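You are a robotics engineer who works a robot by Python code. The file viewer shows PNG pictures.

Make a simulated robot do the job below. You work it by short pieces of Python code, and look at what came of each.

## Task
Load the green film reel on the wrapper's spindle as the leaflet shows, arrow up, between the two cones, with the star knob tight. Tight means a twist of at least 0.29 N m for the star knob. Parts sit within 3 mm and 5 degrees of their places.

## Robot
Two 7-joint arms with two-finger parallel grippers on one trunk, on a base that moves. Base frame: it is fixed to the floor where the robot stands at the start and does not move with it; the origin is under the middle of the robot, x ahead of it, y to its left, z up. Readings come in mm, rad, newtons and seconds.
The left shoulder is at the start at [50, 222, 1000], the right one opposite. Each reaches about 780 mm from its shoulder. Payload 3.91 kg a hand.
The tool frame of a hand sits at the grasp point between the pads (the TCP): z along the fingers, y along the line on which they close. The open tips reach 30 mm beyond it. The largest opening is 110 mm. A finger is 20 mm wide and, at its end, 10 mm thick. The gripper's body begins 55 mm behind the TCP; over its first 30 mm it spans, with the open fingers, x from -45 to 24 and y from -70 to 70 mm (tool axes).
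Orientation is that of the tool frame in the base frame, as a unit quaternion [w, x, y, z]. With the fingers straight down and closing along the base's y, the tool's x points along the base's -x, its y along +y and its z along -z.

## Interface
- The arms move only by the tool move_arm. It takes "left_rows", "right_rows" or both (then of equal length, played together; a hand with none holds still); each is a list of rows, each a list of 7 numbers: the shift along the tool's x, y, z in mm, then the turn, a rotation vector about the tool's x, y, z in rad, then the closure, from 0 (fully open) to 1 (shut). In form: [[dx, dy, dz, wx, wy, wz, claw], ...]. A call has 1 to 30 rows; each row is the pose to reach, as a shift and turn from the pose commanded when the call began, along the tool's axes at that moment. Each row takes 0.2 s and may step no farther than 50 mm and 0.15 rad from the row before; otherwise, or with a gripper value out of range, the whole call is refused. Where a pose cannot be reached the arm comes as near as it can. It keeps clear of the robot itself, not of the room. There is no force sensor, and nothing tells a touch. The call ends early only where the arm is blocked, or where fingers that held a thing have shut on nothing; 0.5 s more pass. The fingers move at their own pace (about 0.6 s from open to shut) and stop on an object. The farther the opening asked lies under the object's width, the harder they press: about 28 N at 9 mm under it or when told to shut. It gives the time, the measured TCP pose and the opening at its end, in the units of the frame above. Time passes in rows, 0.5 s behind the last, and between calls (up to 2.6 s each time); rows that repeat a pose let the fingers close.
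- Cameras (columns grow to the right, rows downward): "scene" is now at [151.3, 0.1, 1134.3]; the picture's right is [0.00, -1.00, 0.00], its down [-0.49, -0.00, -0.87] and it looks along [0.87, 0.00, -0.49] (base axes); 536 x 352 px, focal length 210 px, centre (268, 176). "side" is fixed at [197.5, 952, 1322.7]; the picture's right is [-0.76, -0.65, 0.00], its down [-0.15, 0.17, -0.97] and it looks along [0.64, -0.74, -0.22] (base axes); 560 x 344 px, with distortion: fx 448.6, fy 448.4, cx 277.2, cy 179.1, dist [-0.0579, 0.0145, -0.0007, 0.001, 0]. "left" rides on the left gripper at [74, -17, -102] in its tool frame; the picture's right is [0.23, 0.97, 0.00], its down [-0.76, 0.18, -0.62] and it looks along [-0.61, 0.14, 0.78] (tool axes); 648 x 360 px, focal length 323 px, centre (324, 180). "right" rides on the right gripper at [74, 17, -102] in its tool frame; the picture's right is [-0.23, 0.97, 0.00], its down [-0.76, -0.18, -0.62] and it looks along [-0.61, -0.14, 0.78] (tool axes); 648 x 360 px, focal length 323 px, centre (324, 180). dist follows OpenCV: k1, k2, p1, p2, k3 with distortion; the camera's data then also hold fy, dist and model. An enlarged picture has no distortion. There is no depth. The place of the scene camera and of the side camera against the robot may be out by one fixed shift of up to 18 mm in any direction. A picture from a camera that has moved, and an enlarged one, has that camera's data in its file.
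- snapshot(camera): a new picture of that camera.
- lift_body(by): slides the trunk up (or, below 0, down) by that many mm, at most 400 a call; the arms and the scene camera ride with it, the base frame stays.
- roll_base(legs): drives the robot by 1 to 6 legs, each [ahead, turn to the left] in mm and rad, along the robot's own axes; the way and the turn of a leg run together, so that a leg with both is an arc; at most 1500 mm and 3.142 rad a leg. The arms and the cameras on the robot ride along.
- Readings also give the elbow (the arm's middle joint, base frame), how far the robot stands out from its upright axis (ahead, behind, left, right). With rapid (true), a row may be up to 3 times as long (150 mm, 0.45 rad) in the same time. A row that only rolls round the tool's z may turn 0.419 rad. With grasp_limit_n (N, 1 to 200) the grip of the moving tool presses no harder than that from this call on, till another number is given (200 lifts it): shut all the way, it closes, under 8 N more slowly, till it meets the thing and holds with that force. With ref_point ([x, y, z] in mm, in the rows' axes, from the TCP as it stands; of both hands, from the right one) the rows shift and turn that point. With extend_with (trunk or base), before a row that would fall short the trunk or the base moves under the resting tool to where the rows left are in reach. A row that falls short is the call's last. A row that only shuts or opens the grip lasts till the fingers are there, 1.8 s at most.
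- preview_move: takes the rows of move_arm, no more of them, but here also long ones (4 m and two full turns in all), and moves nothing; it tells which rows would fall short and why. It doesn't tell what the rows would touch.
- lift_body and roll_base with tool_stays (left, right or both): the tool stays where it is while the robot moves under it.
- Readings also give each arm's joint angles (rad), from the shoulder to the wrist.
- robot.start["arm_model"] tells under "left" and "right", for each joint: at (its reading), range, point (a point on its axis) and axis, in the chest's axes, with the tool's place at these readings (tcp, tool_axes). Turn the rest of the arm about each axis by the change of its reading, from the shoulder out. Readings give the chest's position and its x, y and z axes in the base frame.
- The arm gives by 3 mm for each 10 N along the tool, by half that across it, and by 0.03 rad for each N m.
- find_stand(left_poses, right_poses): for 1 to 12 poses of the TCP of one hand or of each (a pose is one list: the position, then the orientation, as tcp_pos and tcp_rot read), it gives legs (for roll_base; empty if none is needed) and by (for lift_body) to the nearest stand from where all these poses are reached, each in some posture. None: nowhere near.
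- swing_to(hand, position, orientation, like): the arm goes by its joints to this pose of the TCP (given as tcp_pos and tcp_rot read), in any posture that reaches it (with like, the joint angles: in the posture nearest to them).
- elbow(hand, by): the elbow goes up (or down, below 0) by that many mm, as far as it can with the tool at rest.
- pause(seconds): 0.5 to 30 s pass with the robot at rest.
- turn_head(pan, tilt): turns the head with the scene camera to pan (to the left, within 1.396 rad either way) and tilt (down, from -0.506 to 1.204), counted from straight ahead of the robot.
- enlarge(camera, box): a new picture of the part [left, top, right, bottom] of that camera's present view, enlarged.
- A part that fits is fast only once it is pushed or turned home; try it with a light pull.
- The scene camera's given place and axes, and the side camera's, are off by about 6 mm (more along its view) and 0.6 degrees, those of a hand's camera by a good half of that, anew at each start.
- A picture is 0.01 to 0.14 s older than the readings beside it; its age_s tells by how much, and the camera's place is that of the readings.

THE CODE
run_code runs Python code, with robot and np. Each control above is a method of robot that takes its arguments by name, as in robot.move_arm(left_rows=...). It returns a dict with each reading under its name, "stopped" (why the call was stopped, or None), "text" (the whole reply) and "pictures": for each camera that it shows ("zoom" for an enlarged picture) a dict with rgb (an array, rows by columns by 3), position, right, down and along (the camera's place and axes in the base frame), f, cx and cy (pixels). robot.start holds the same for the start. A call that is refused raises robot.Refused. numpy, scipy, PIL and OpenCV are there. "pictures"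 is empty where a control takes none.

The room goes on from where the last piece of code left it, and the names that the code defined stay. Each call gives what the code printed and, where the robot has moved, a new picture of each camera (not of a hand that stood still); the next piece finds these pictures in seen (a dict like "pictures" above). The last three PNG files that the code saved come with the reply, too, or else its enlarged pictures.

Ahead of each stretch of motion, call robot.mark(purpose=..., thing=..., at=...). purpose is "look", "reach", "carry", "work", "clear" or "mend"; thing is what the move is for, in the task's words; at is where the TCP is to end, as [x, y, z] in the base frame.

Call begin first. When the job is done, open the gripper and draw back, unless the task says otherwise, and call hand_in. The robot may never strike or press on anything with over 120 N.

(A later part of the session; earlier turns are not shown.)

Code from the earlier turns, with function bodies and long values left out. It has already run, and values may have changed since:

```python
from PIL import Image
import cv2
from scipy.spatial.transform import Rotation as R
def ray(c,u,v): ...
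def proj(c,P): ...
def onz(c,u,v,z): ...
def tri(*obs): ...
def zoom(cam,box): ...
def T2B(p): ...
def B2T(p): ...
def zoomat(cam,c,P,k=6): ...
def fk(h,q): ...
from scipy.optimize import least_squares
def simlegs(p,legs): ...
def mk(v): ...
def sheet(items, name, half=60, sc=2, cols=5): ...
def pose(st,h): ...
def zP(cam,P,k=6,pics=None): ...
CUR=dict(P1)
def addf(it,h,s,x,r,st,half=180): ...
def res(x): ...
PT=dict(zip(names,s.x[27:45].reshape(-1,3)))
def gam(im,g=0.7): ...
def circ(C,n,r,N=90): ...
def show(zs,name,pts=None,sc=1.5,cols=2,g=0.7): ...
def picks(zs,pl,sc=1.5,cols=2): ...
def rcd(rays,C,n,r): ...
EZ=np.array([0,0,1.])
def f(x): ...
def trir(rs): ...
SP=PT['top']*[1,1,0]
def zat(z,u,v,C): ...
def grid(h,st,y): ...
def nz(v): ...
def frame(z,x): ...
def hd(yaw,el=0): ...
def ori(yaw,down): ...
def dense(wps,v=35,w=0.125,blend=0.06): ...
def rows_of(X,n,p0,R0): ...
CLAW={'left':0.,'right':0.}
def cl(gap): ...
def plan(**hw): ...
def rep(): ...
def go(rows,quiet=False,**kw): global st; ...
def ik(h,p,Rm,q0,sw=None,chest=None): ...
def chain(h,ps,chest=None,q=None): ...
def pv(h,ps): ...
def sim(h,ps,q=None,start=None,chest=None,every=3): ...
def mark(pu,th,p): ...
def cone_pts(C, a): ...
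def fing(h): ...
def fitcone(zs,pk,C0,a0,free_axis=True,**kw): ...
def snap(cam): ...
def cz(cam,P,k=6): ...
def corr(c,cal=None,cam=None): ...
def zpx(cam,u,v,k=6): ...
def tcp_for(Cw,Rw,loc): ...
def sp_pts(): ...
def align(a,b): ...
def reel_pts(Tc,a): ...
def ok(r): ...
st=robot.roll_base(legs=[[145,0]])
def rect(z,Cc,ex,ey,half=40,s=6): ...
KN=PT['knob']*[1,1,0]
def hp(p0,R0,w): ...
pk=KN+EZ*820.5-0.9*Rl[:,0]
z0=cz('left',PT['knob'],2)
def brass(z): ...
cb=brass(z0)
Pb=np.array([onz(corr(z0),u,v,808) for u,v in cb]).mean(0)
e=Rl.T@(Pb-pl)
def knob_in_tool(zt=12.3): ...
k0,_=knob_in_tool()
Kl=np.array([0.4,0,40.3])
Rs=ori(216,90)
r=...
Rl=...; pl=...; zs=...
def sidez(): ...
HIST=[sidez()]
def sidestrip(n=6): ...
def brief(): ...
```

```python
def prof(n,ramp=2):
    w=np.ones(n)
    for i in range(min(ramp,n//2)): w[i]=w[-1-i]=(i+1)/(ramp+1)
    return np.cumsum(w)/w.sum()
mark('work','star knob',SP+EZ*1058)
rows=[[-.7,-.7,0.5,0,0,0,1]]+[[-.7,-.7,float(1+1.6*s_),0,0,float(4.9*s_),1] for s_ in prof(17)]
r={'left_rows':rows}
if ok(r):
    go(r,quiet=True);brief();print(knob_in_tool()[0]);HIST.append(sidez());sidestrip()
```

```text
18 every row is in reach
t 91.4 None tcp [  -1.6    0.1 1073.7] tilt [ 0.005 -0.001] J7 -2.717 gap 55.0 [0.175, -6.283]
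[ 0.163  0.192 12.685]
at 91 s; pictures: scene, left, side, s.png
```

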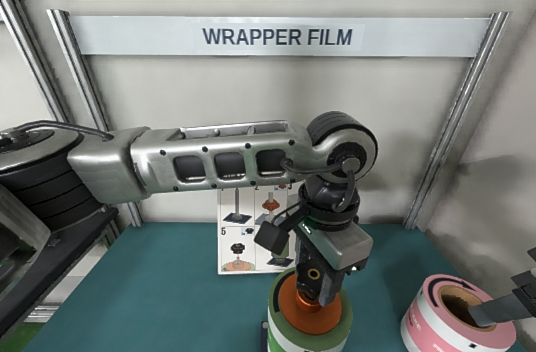

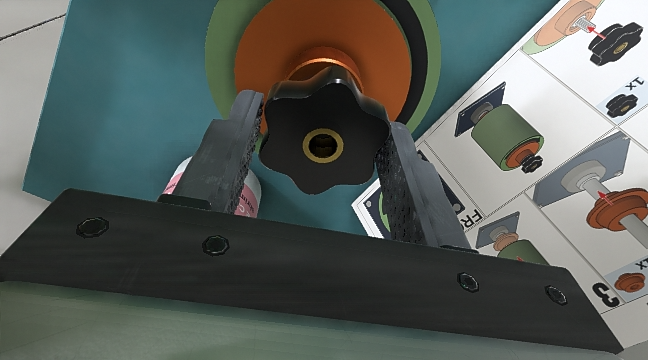

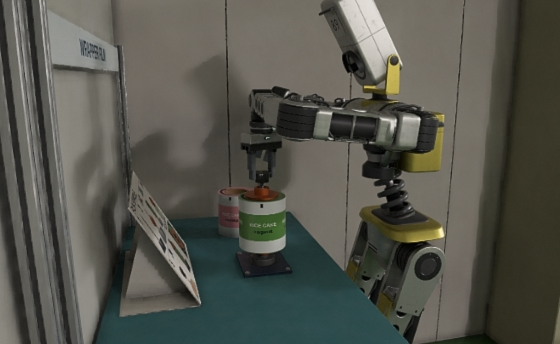

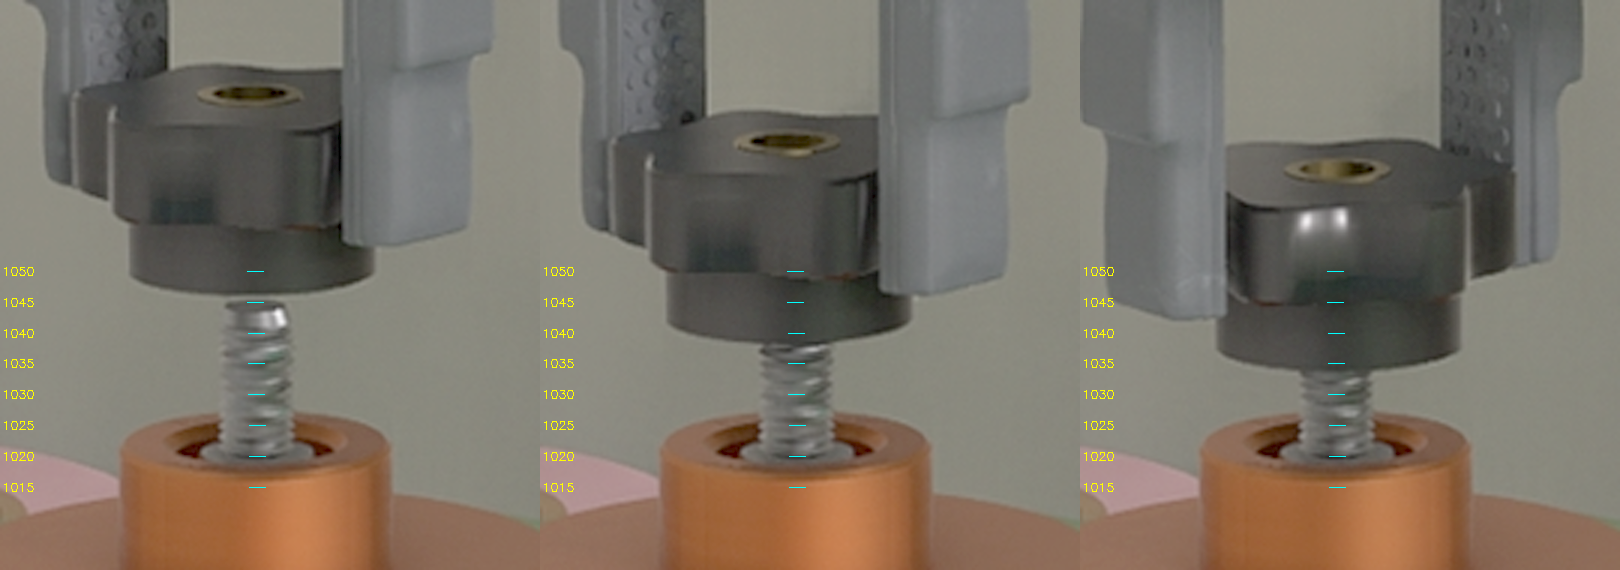

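```python
go({'left_rows':[[0,0,z_,0,0,0,1] for z_ in(2,4)]},quiet=True);brief();print(knob_in_tool()[0]);HIST.append(sidez());sidestrip(3)
```

```text
t 92.0 None tcp [  -1.7   -0.8 1070.6] tilt [ 0.003 -0.001] J7 -2.717 gap 55.0 [0.175, -6.283]
[ 0.169  0.186 12.684]
at 92 s; pictures: scene, left, side, s.png
```

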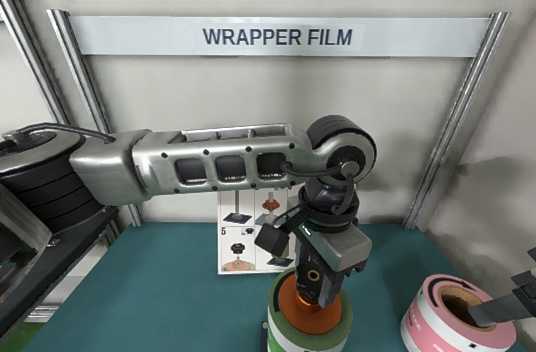

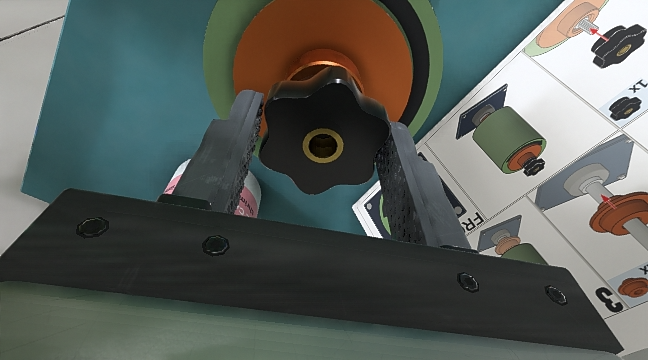

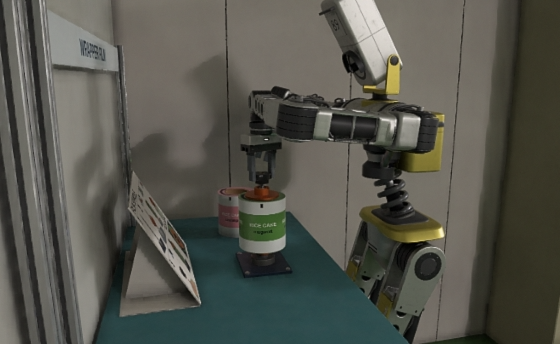

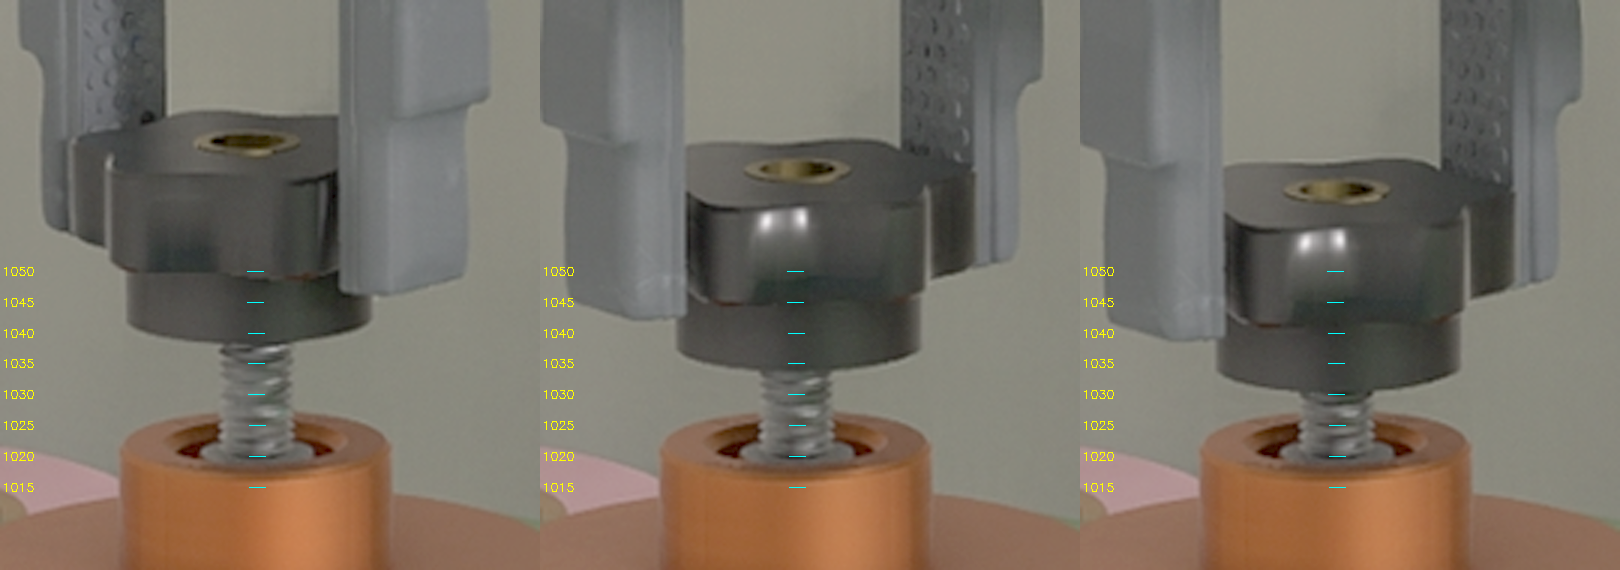

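```python
go({'left_rows':[[0,0,z_,0,0,0,1] for z_ in(2,4,6,7)]},quiet=True);brief();print(knob_in_tool()[0]);HIST.append(sidez());sidestrip(3)
```

```text
t 93.1 None tcp [  -1.2   -0.8 1064.8] tilt [ 0.006 -0.006] J7 -2.716 gap 55.0 [0.175, -6.283]
[-0.186  0.256 13.09 ]
at 93 s; pictures: scene, left, side, s.png
```

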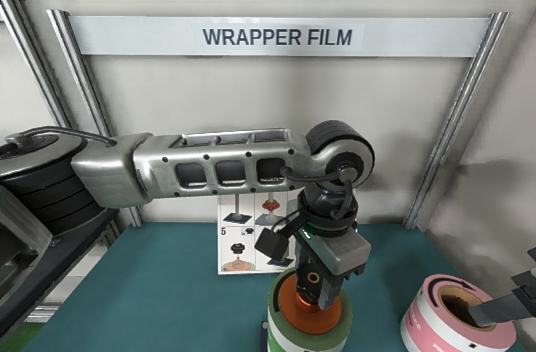

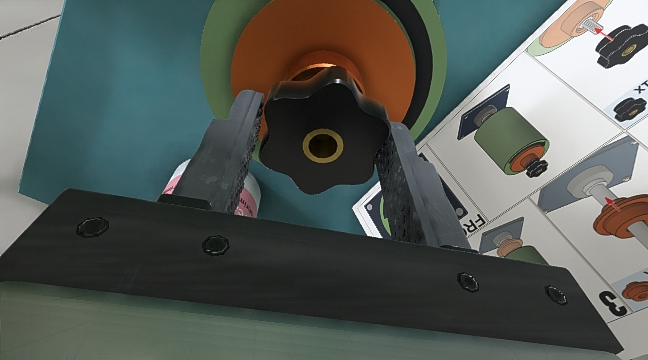

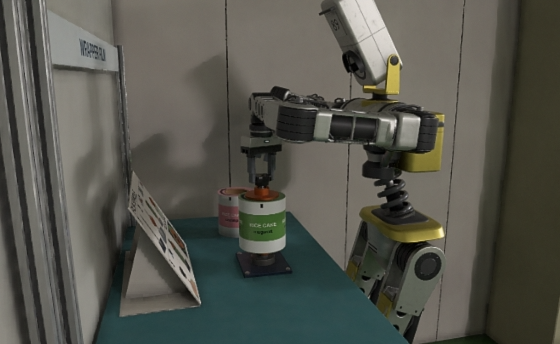

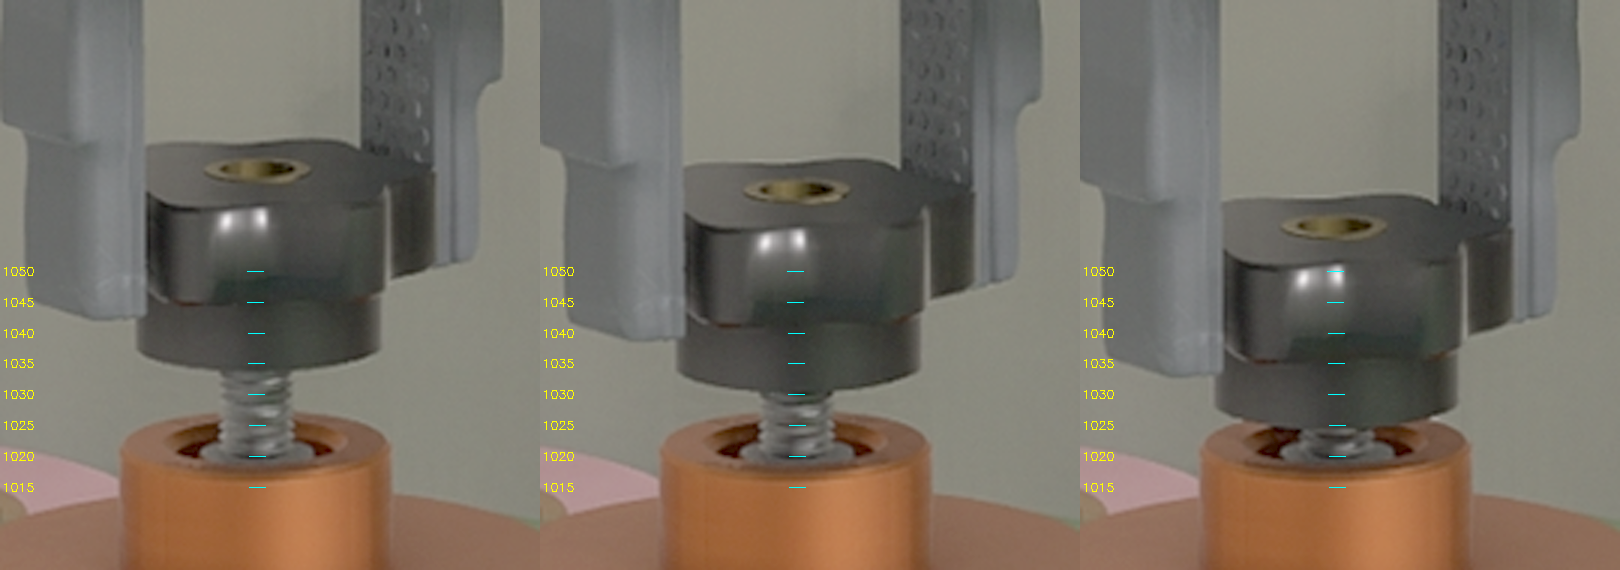

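```python
def rewind(ang=5.236,dz=0.,dxy=(0,0)):
    n=int(np.ceil(ang/0.41))+1;o=cl(68)
    rows=[[0,0,0,0,0,0,o]]+[[float(dxy[0]*s_),float(dxy[1]*s_),float(dz*s_),0,0,float(-ang*s_),o] for s_ in prof(n,1)]
    r={'left_rows':rows}
    if not ok(r): raise RuntimeError
    go(r,quiet=True);brief()
def stroke(ang=5.236,dz=1.46,rate=0.38):
    n=int(np.ceil(ang/rate))+1
    rows=[[0,0,0,0,0,0,1]]*(CLAW['left']<1)+[[0,0,float(dz*s_),0,0,float(ang*s_),1] for s_ in prof(n,1)]
    r={'left_rows':rows}
    if not ok(r): raise RuntimeError
    go(r,quiet=True);brief()
rewind();print(knob_in_tool()[0],B2T(st['left_elbow']));HIST.append(sidez());sidestrip(3)
```

```text
15 every row is in reach
t 96.8 None tcp [  -2.1    0.1 1064.3] tilt [0.004 0.002] J7 2.468 gap 68.1 [5.411, -1.222]
[-0.1    0.618 11.769] [ 619.99  -534.923 1301.6  ]
at 97 s; pictures: scene, left, side, s.png
```

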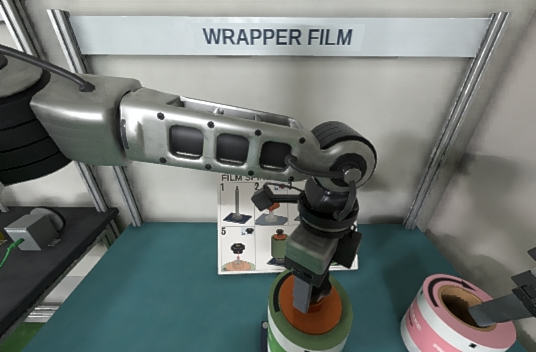

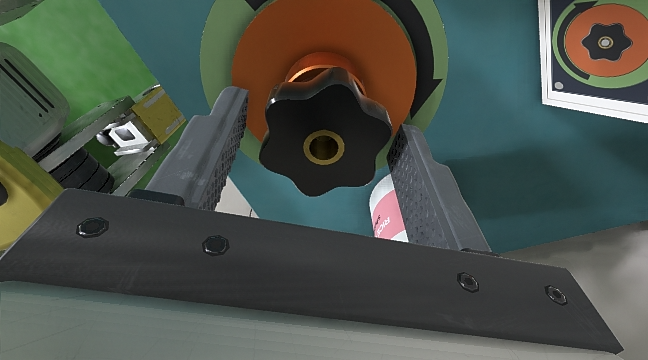

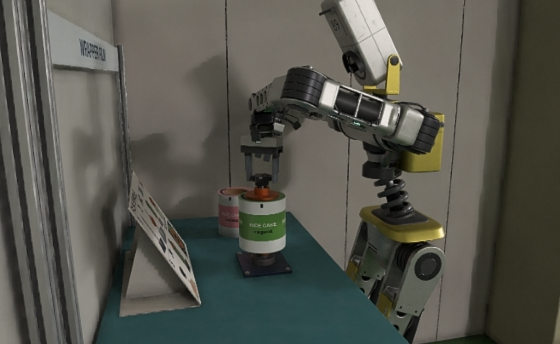

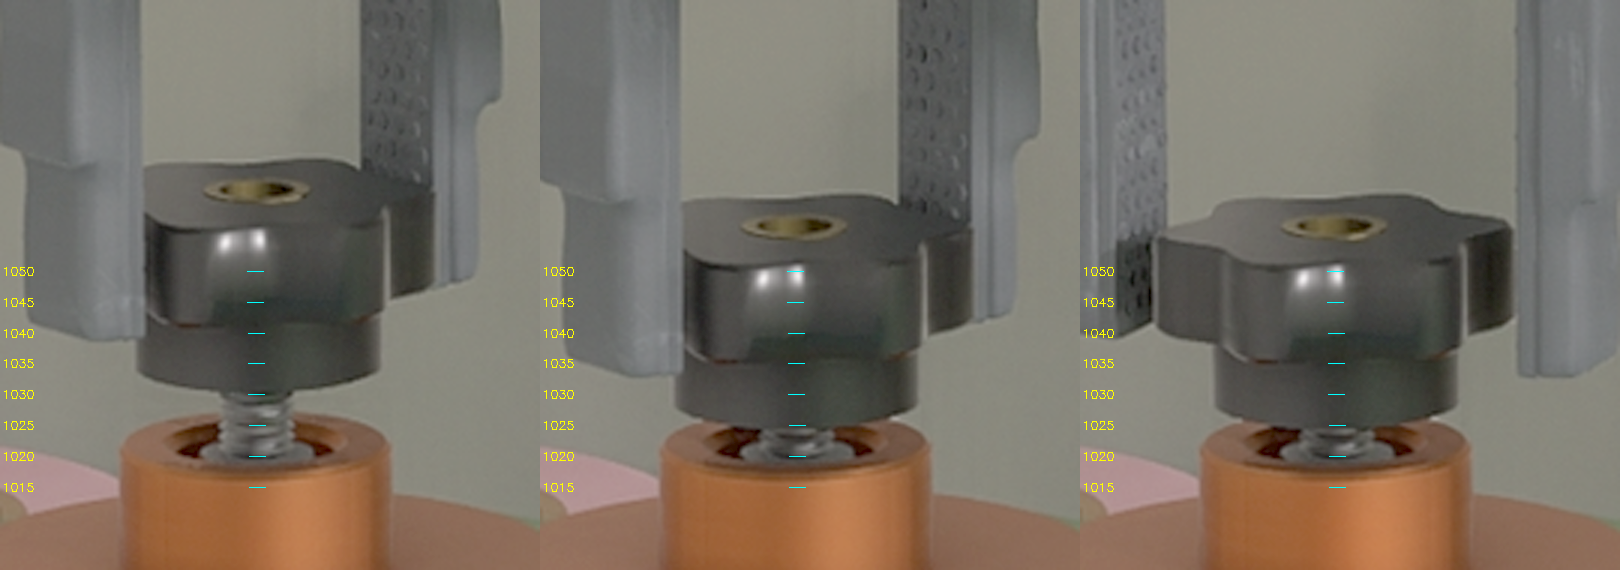

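```python
def ktop(z):
    im=z['rgb'][110:200,255:305].astype(float);w=np.clip((im[...,0]+im[...,1])/2-im[...,2]-12,0,None)*(im[...,1]>0.75*im[...,0])*(im[...,2]<0.72*im[...,1])
    yy,xx=np.mgrid[110:200,255:305];return zat(z,(w*xx).sum()/w.sum()+.5,(w*yy).sum()/w.sum()+.5,SP)[0]
def lobes():
    k,z=knob_in_tool();pl,Rl=pose(st,'left');return k,rect(z,pl+Rl@k,Rl[:,1],-Rl[:,0])
LB=[lobes()[1]]
def check():
    k,im=lobes();LB.append(im);HIST.append(sidez());sidestrip(3);print('knob in tool',k,'tops',[round(ktop(z),2) for z in HIST[-3:]])
    Image.fromarray(np.hstack(LB[-3:])).save('k.png')
stroke(dz=2.0);check()
```

```text
16 every row is in reach
t 100.6 None tcp [  -0.8   -1.  1062. ] tilt [0.002 0.001] J7 -2.721 gap 55.0 [0.175, -6.283]
knob in tool [ 0.264  0.133 11.33 ] tops [np.float64(1052.58), np.float64(1052.5), np.float64(1050.98)]
at 101 s; pictures: scene, left, side, s.png, k.png
```

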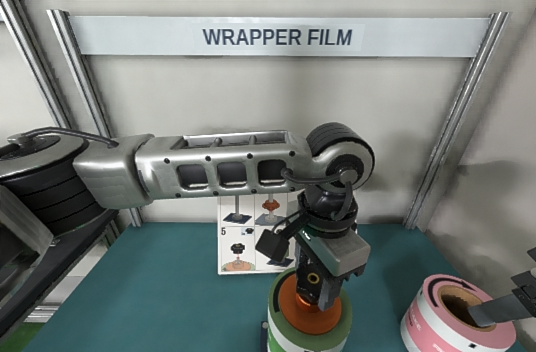

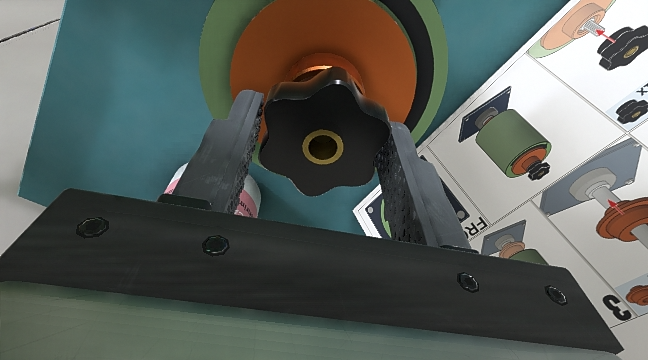

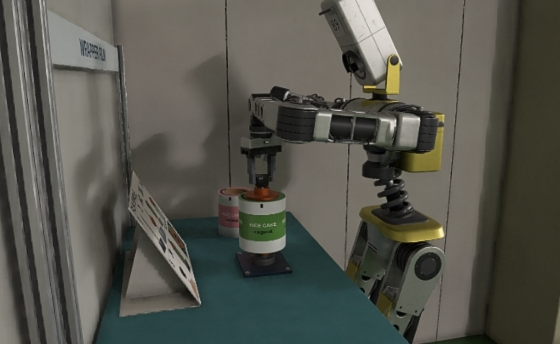

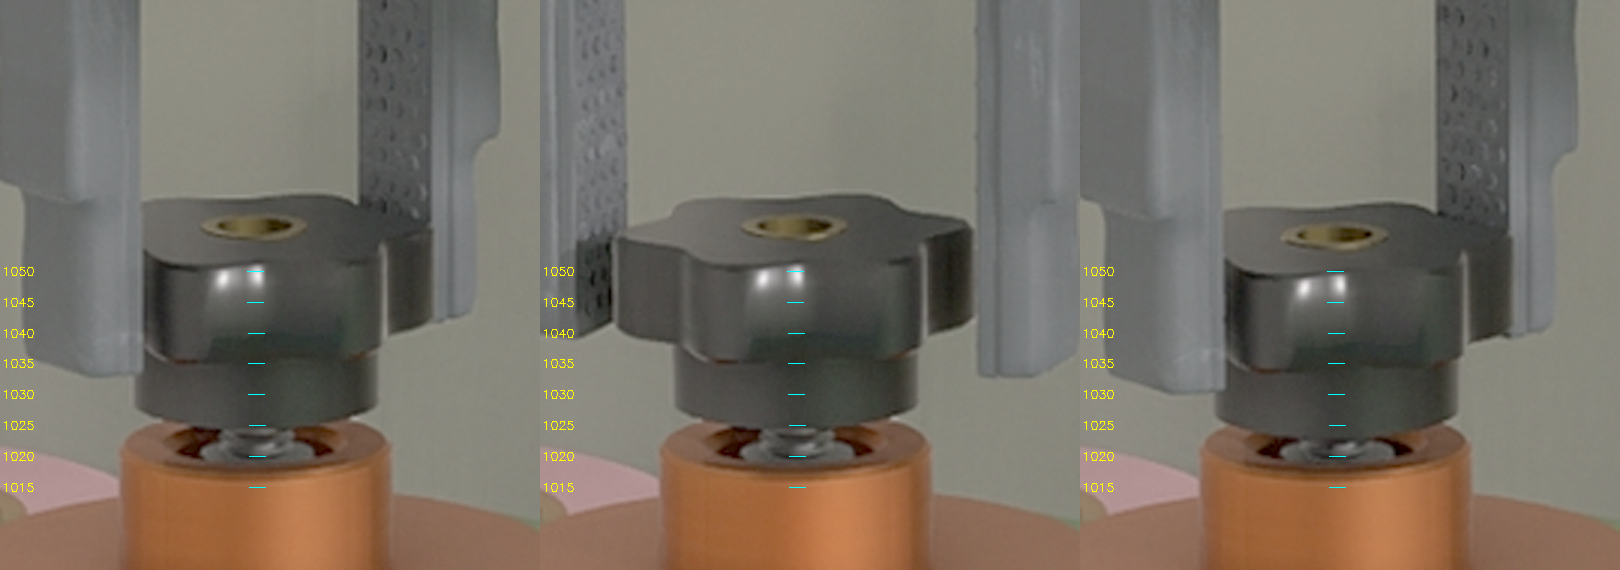

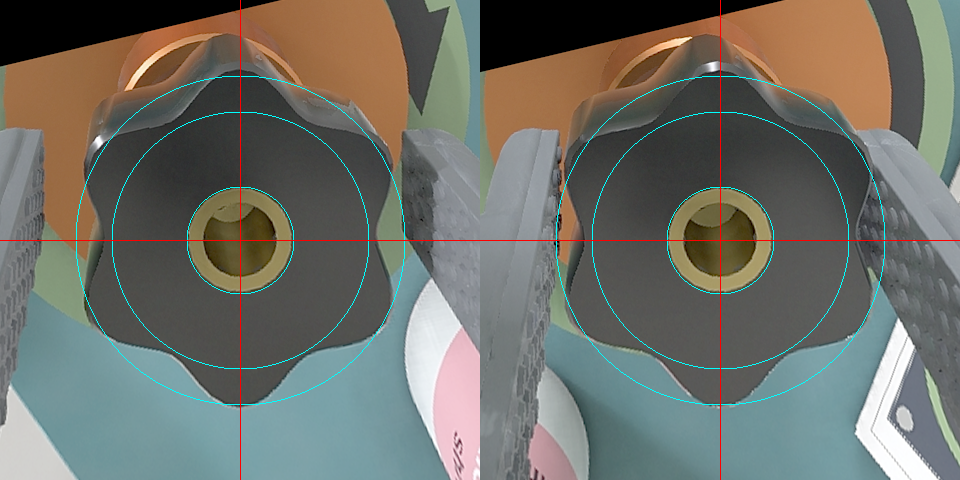

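```python
for i in range(2):
    rewind();stroke();check()
    if st['stopped']: break
```

```text
15 every row is in reach
t 104.3 None tcp [  -1.6    0.2 1062.3] tilt [0. 0.] J7 2.473 gap 68.1 [5.411, -1.222]
16 every row is in reach
t 108.1 None tcp [  -0.3   -1.5 1060.2] tilt [ 0.003 -0.001] J7 -2.717 gap 55.4 [0.175, -6.283]
knob in tool [-0.38   0.186 11.024] tops [np.float64(1052.5), np.float64(1050.98), np.float64(1049.58)]
15 every row is in reach
t 111.7 None tcp [  -1.9   -0.8 1059.9] tilt [0.004 0.   ] J7 2.471 gap 68.1 [5.411, -1.222]
16 every row is in reach
t 115.6 None tcp [  -1.2   -0.9 1058.1] tilt [0.002 0.004] J7 -2.714 gap 54.9 [0.175, -5.76]
knob in tool [-0.601  0.176 10.333] tops [np.float64(1050.98), np.float64(1049.58), np.float64(1048.28)]
at 116 s; pictures: scene, left, side, s.png, k.png
```

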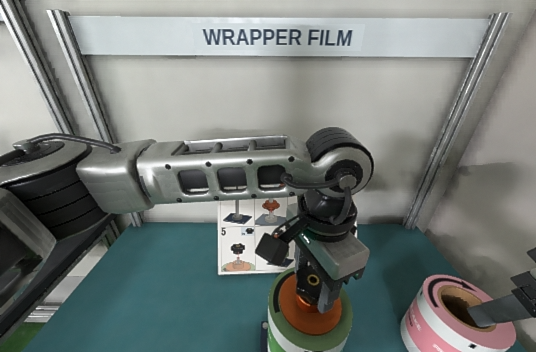

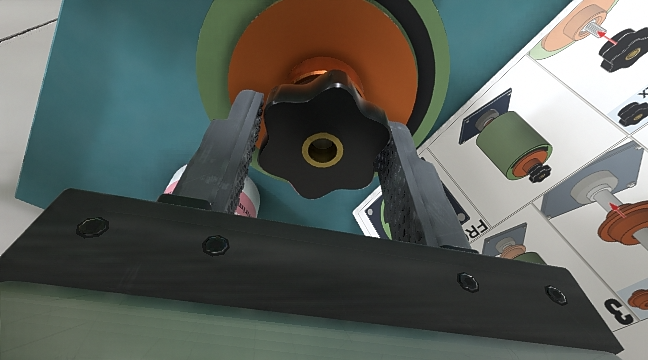

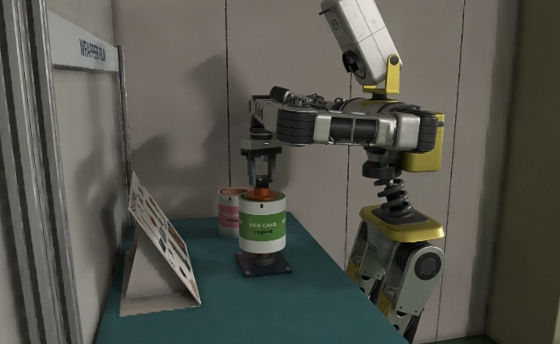

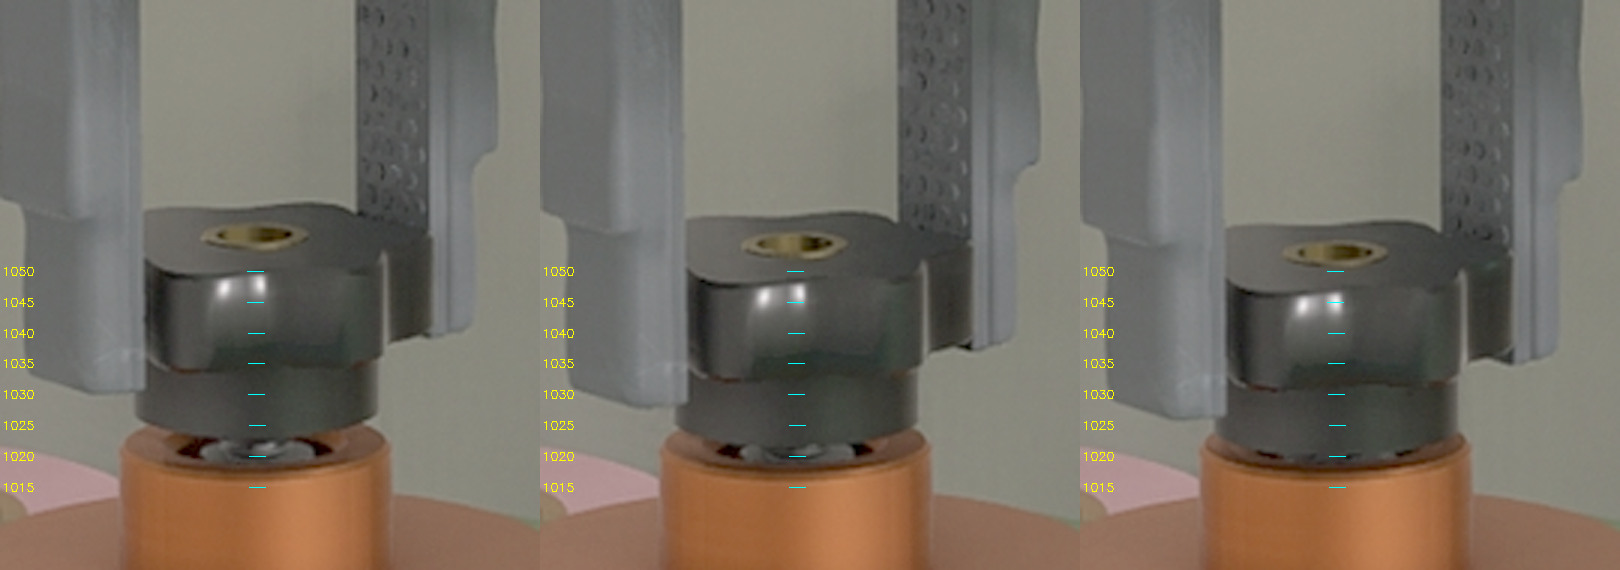

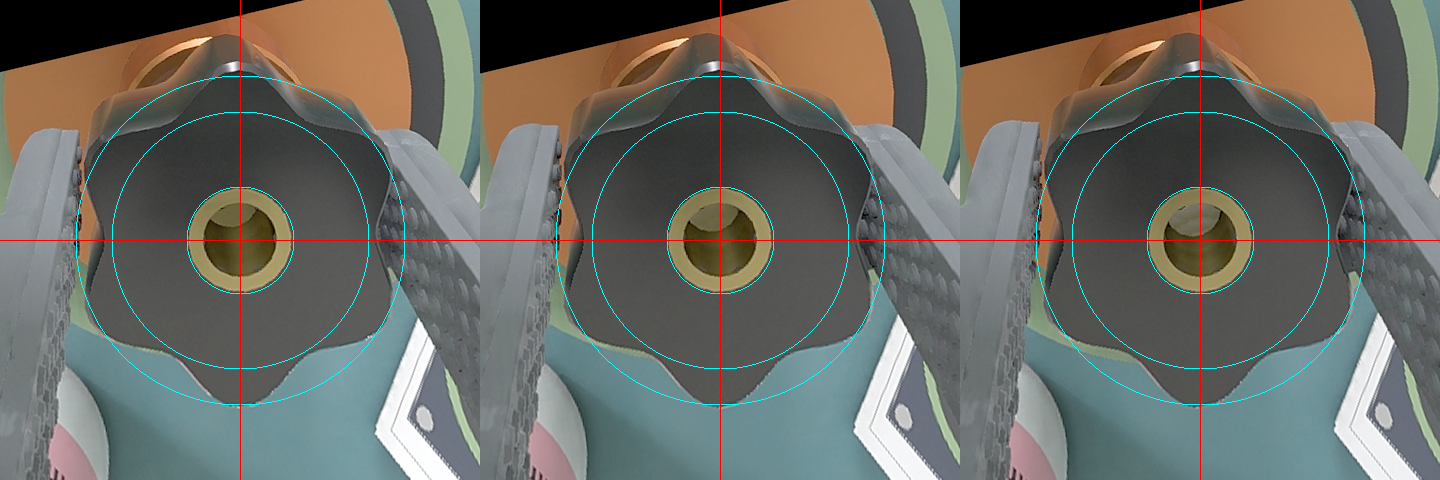

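```python
rewind(dz=-0.7);stroke();check()
zb=zpx('side',*proj(corr(CUR['side']),SP+EZ*1018),14);Image.fromarray(gam(cv2.resize(zb['rgb'],None,fx=2,fy=2,interpolation=cv2.INTER_CUBIC),.5)).save('g.png')
```

```text
15 every row is in reach
t 119.3 None tcp [  -1.9   -0.5 1057.9] tilt [0.002 0.002] J7 2.477 gap 68.0 [5.411, -1.222]
16 every row is in reach
t 123.1 None tcp [  -1.2    0.1 1056.8] tilt [ 0.002 -0.003] J7 -2.717 gap 55.1 [0.175, -5.76]
knob in tool [-0.247  0.147 11.243] tops [np.float64(1049.58), np.float64(1048.28), np.float64(1046.76)]
at 123 s; pictures: scene, side, s.png, k.png, g.png
```

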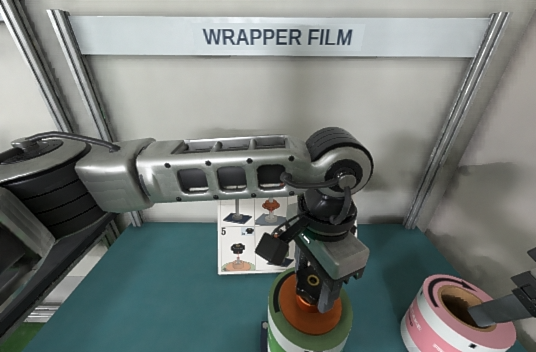

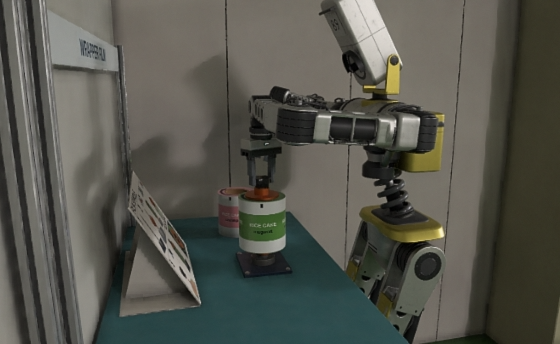

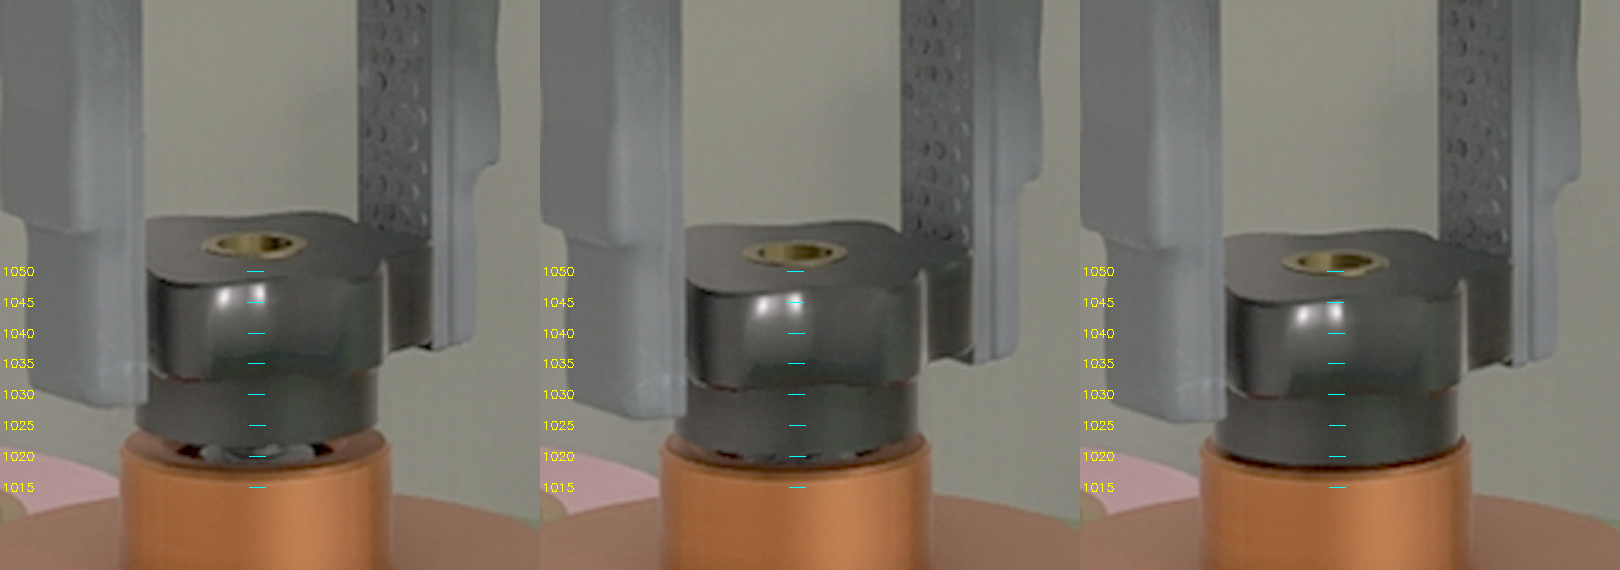

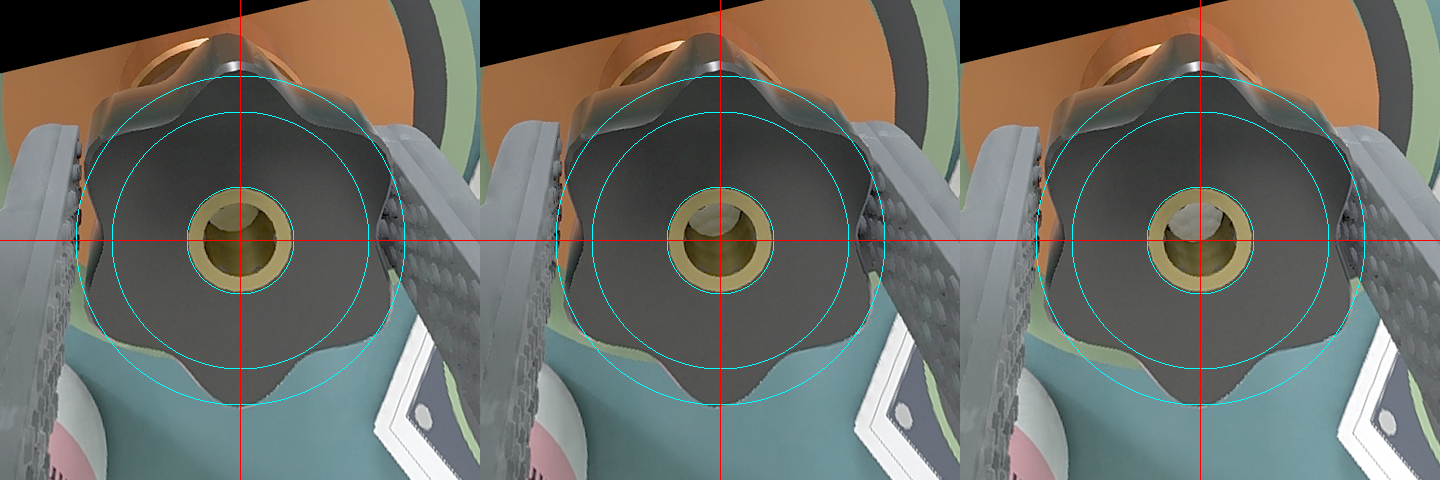

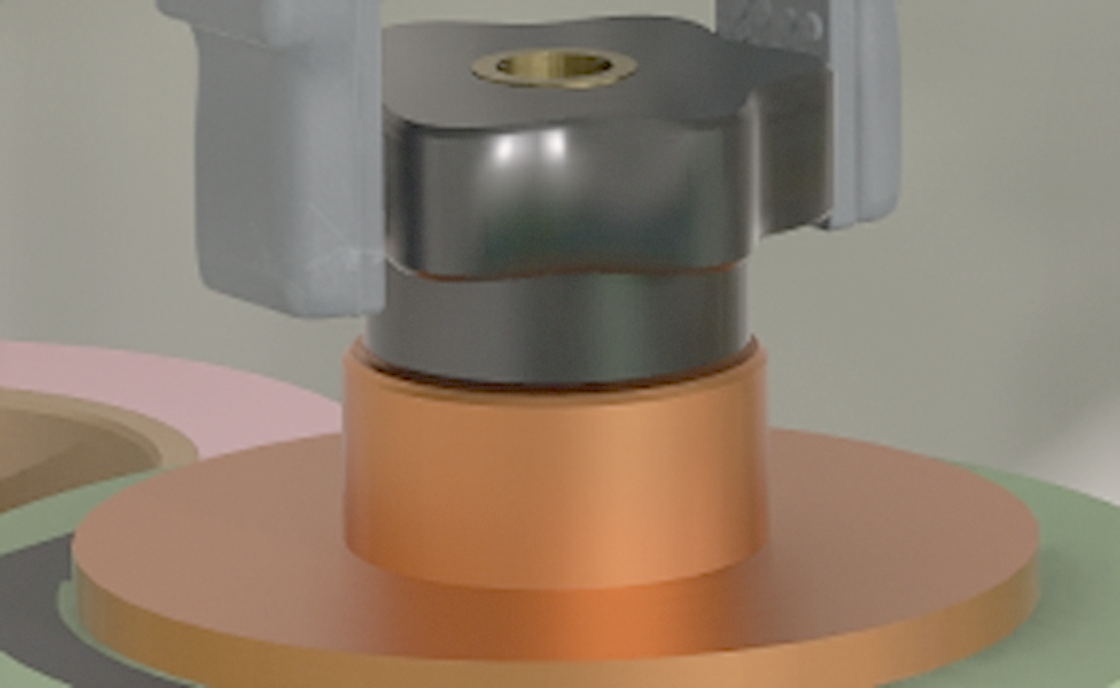

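```python
rewind();check()
def turn(ang,dz,rate,**kw):
    n=int(np.ceil(ang/rate))+1
    r={'left_rows':[[0,0,0,0,0,0,1]]*(CLAW['left']<1)+[[0,0,float(dz*s_),0,0,float(ang*s_),1] for s_ in prof(n,1)]}
    R0_=pose(st,'left')[1]
    if not ok(r): raise RuntimeError
    go(r,quiet=True,**kw);brief()
    print('lag',R.from_matrix((R0_@R.from_rotvec([0,0,ang]).as_matrix()).T@pose(st,'left')[1]).as_rotvec())
Rstart=pose(st,'left')[1]
turn(4.2,1.0,0.28,grasp_limit_n=20);check()
zb=zpx('side',*proj(corr(CUR['side']),SP+EZ*1018),14);Image.fromarray(gam(cv2.resize(zb['rgb'],None,fx=2,fy=2,interpolation=cv2.INTER_CUBIC),.5)).save('g.png')
```

```text
15 every row is in reach
t 126.8 None tcp [  -2.6    0.6 1057.2] tilt [ 0.006 -0.004] J7 2.484 gap 67.9 [5.411, -0.524]
knob in tool [-0.599  1.15  11.331] tops [np.float64(1048.28), np.float64(1046.76), np.float64(1046.84)]
17 every row is in reach
t 131.1 None tcp [  -0.4    0.3 1056.1] tilt [0.003 0.005] J7 -1.684 gap 55.2 [1.222, -4.712]
lag [-0.009  0.004  0.005]
code51:3: RuntimeWarning: invalid value encountered in scalar divide
  yy,xx=np.mgrid[110:200,255:305];return zat(z,(w*xx).sum()/w.sum()+.5,(w*yy).sum()/w.sum()+.5,SP)[0]
knob in tool [-0.366  0.19  11.123] tops [np.float64(1046.76), np.float64(1046.84), np.float64(nan)]
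at 131 s; pictures: scene, left, side, s.png, k.png, g.png
```

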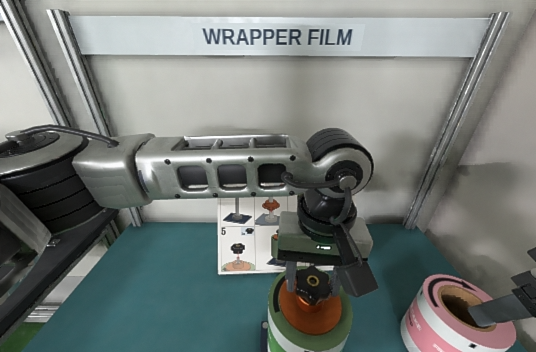

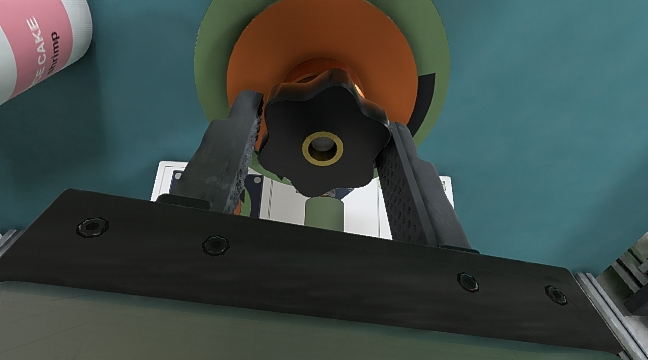

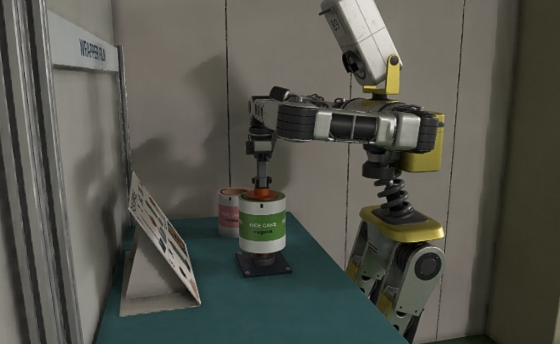

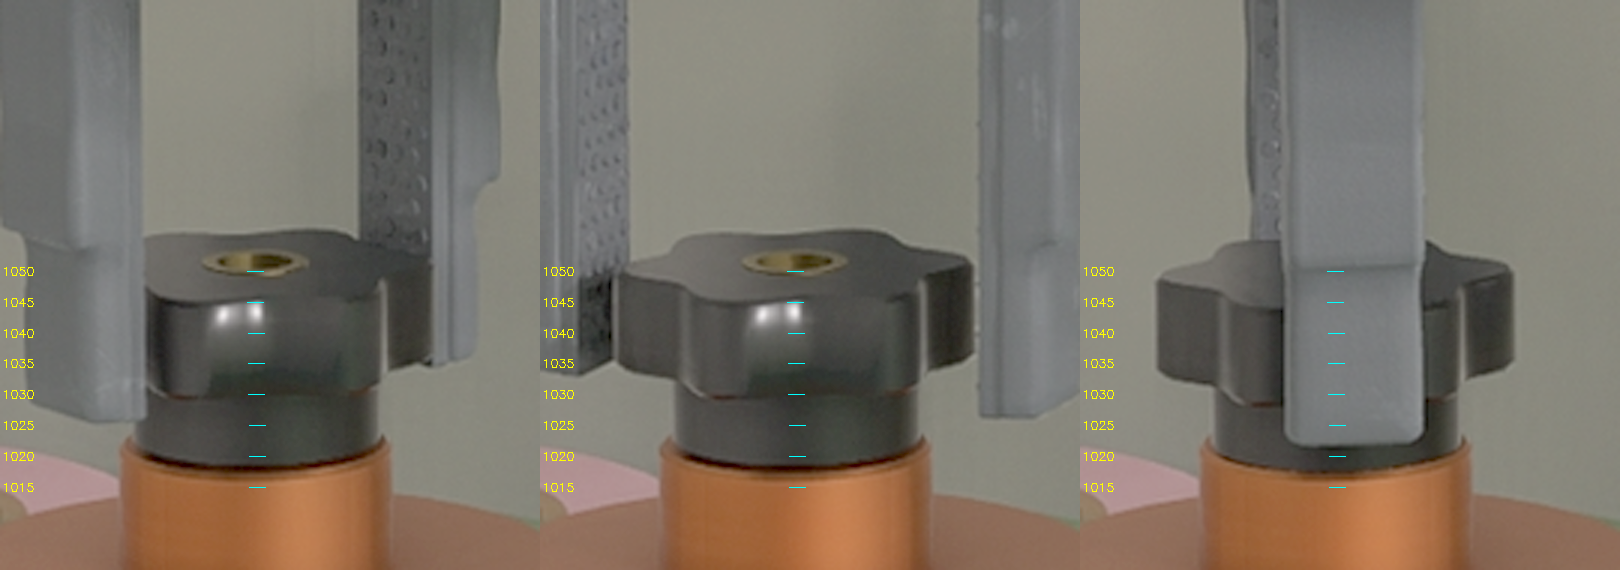

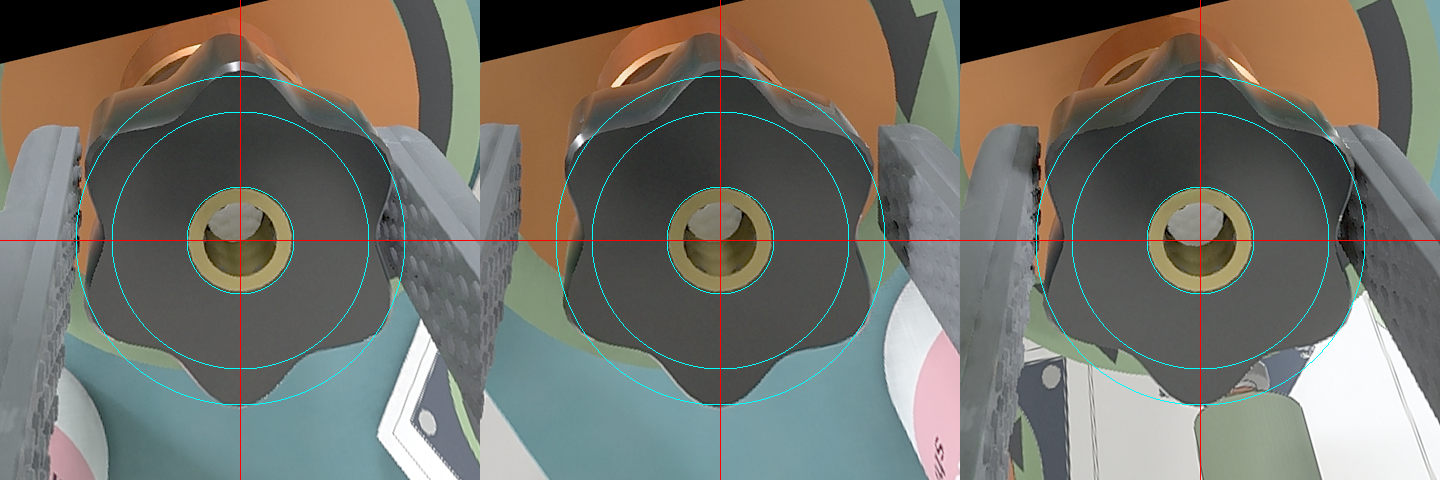

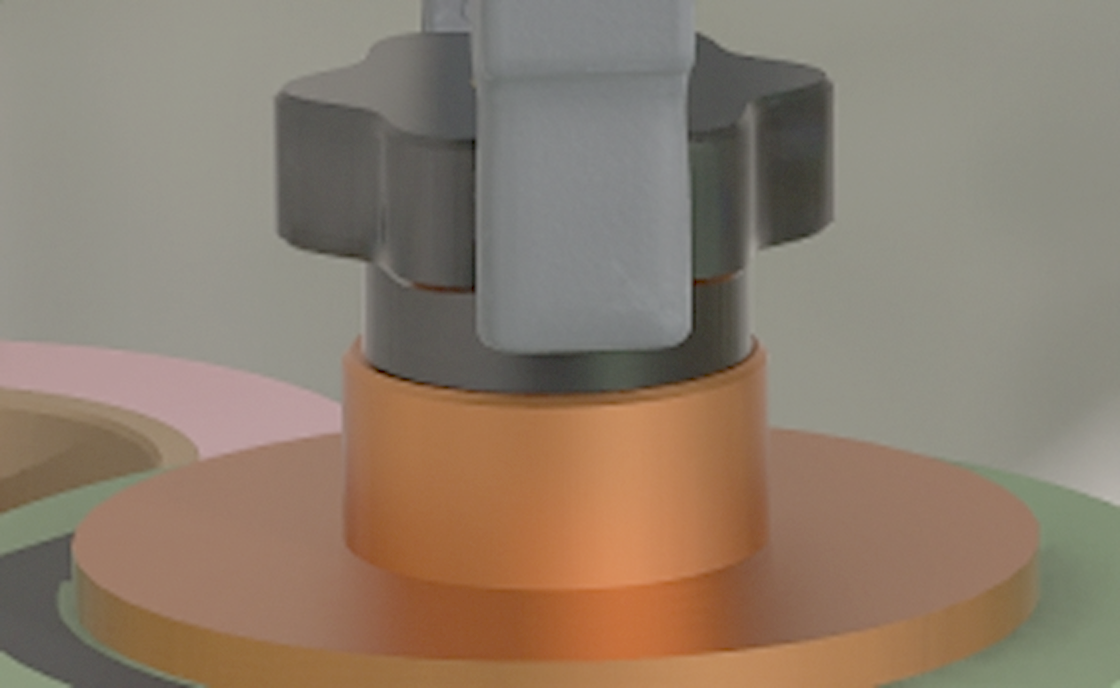

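```python
turn(0.7,0.1,0.12);check()
print('total lag',R.from_matrix((Rstart@R.from_rotvec([0,0,4.9]).as_matrix()).T@pose(st,'left')[1]).as_rotvec())
zb=zpx('side',*proj(corr(CUR['side']),SP+EZ*1018),14);Image.fromarray(gam(cv2.resize(zb['rgb'],None,fx=2,fy=2,interpolation=cv2.INTER_CUBIC),.5)).save('g.png')
```

```text
7 every row is in reach
t 132.8 None tcp [  -2.5    0.3 1056.7] tilt [ 0.003 -0.003] J7 -2.356 gap 55.1 [0.524, -5.411]
lag [ 0.006 -0.006 -0.022]
knob in tool [-1.528  0.11  11.045] tops [np.float64(1046.84), np.float64(nan), np.float64(1045.57)]
total lag [ 0.002  0.003 -0.018]
at 133 s; pictures: scene, left, side, s.png, k.png, g.png
```

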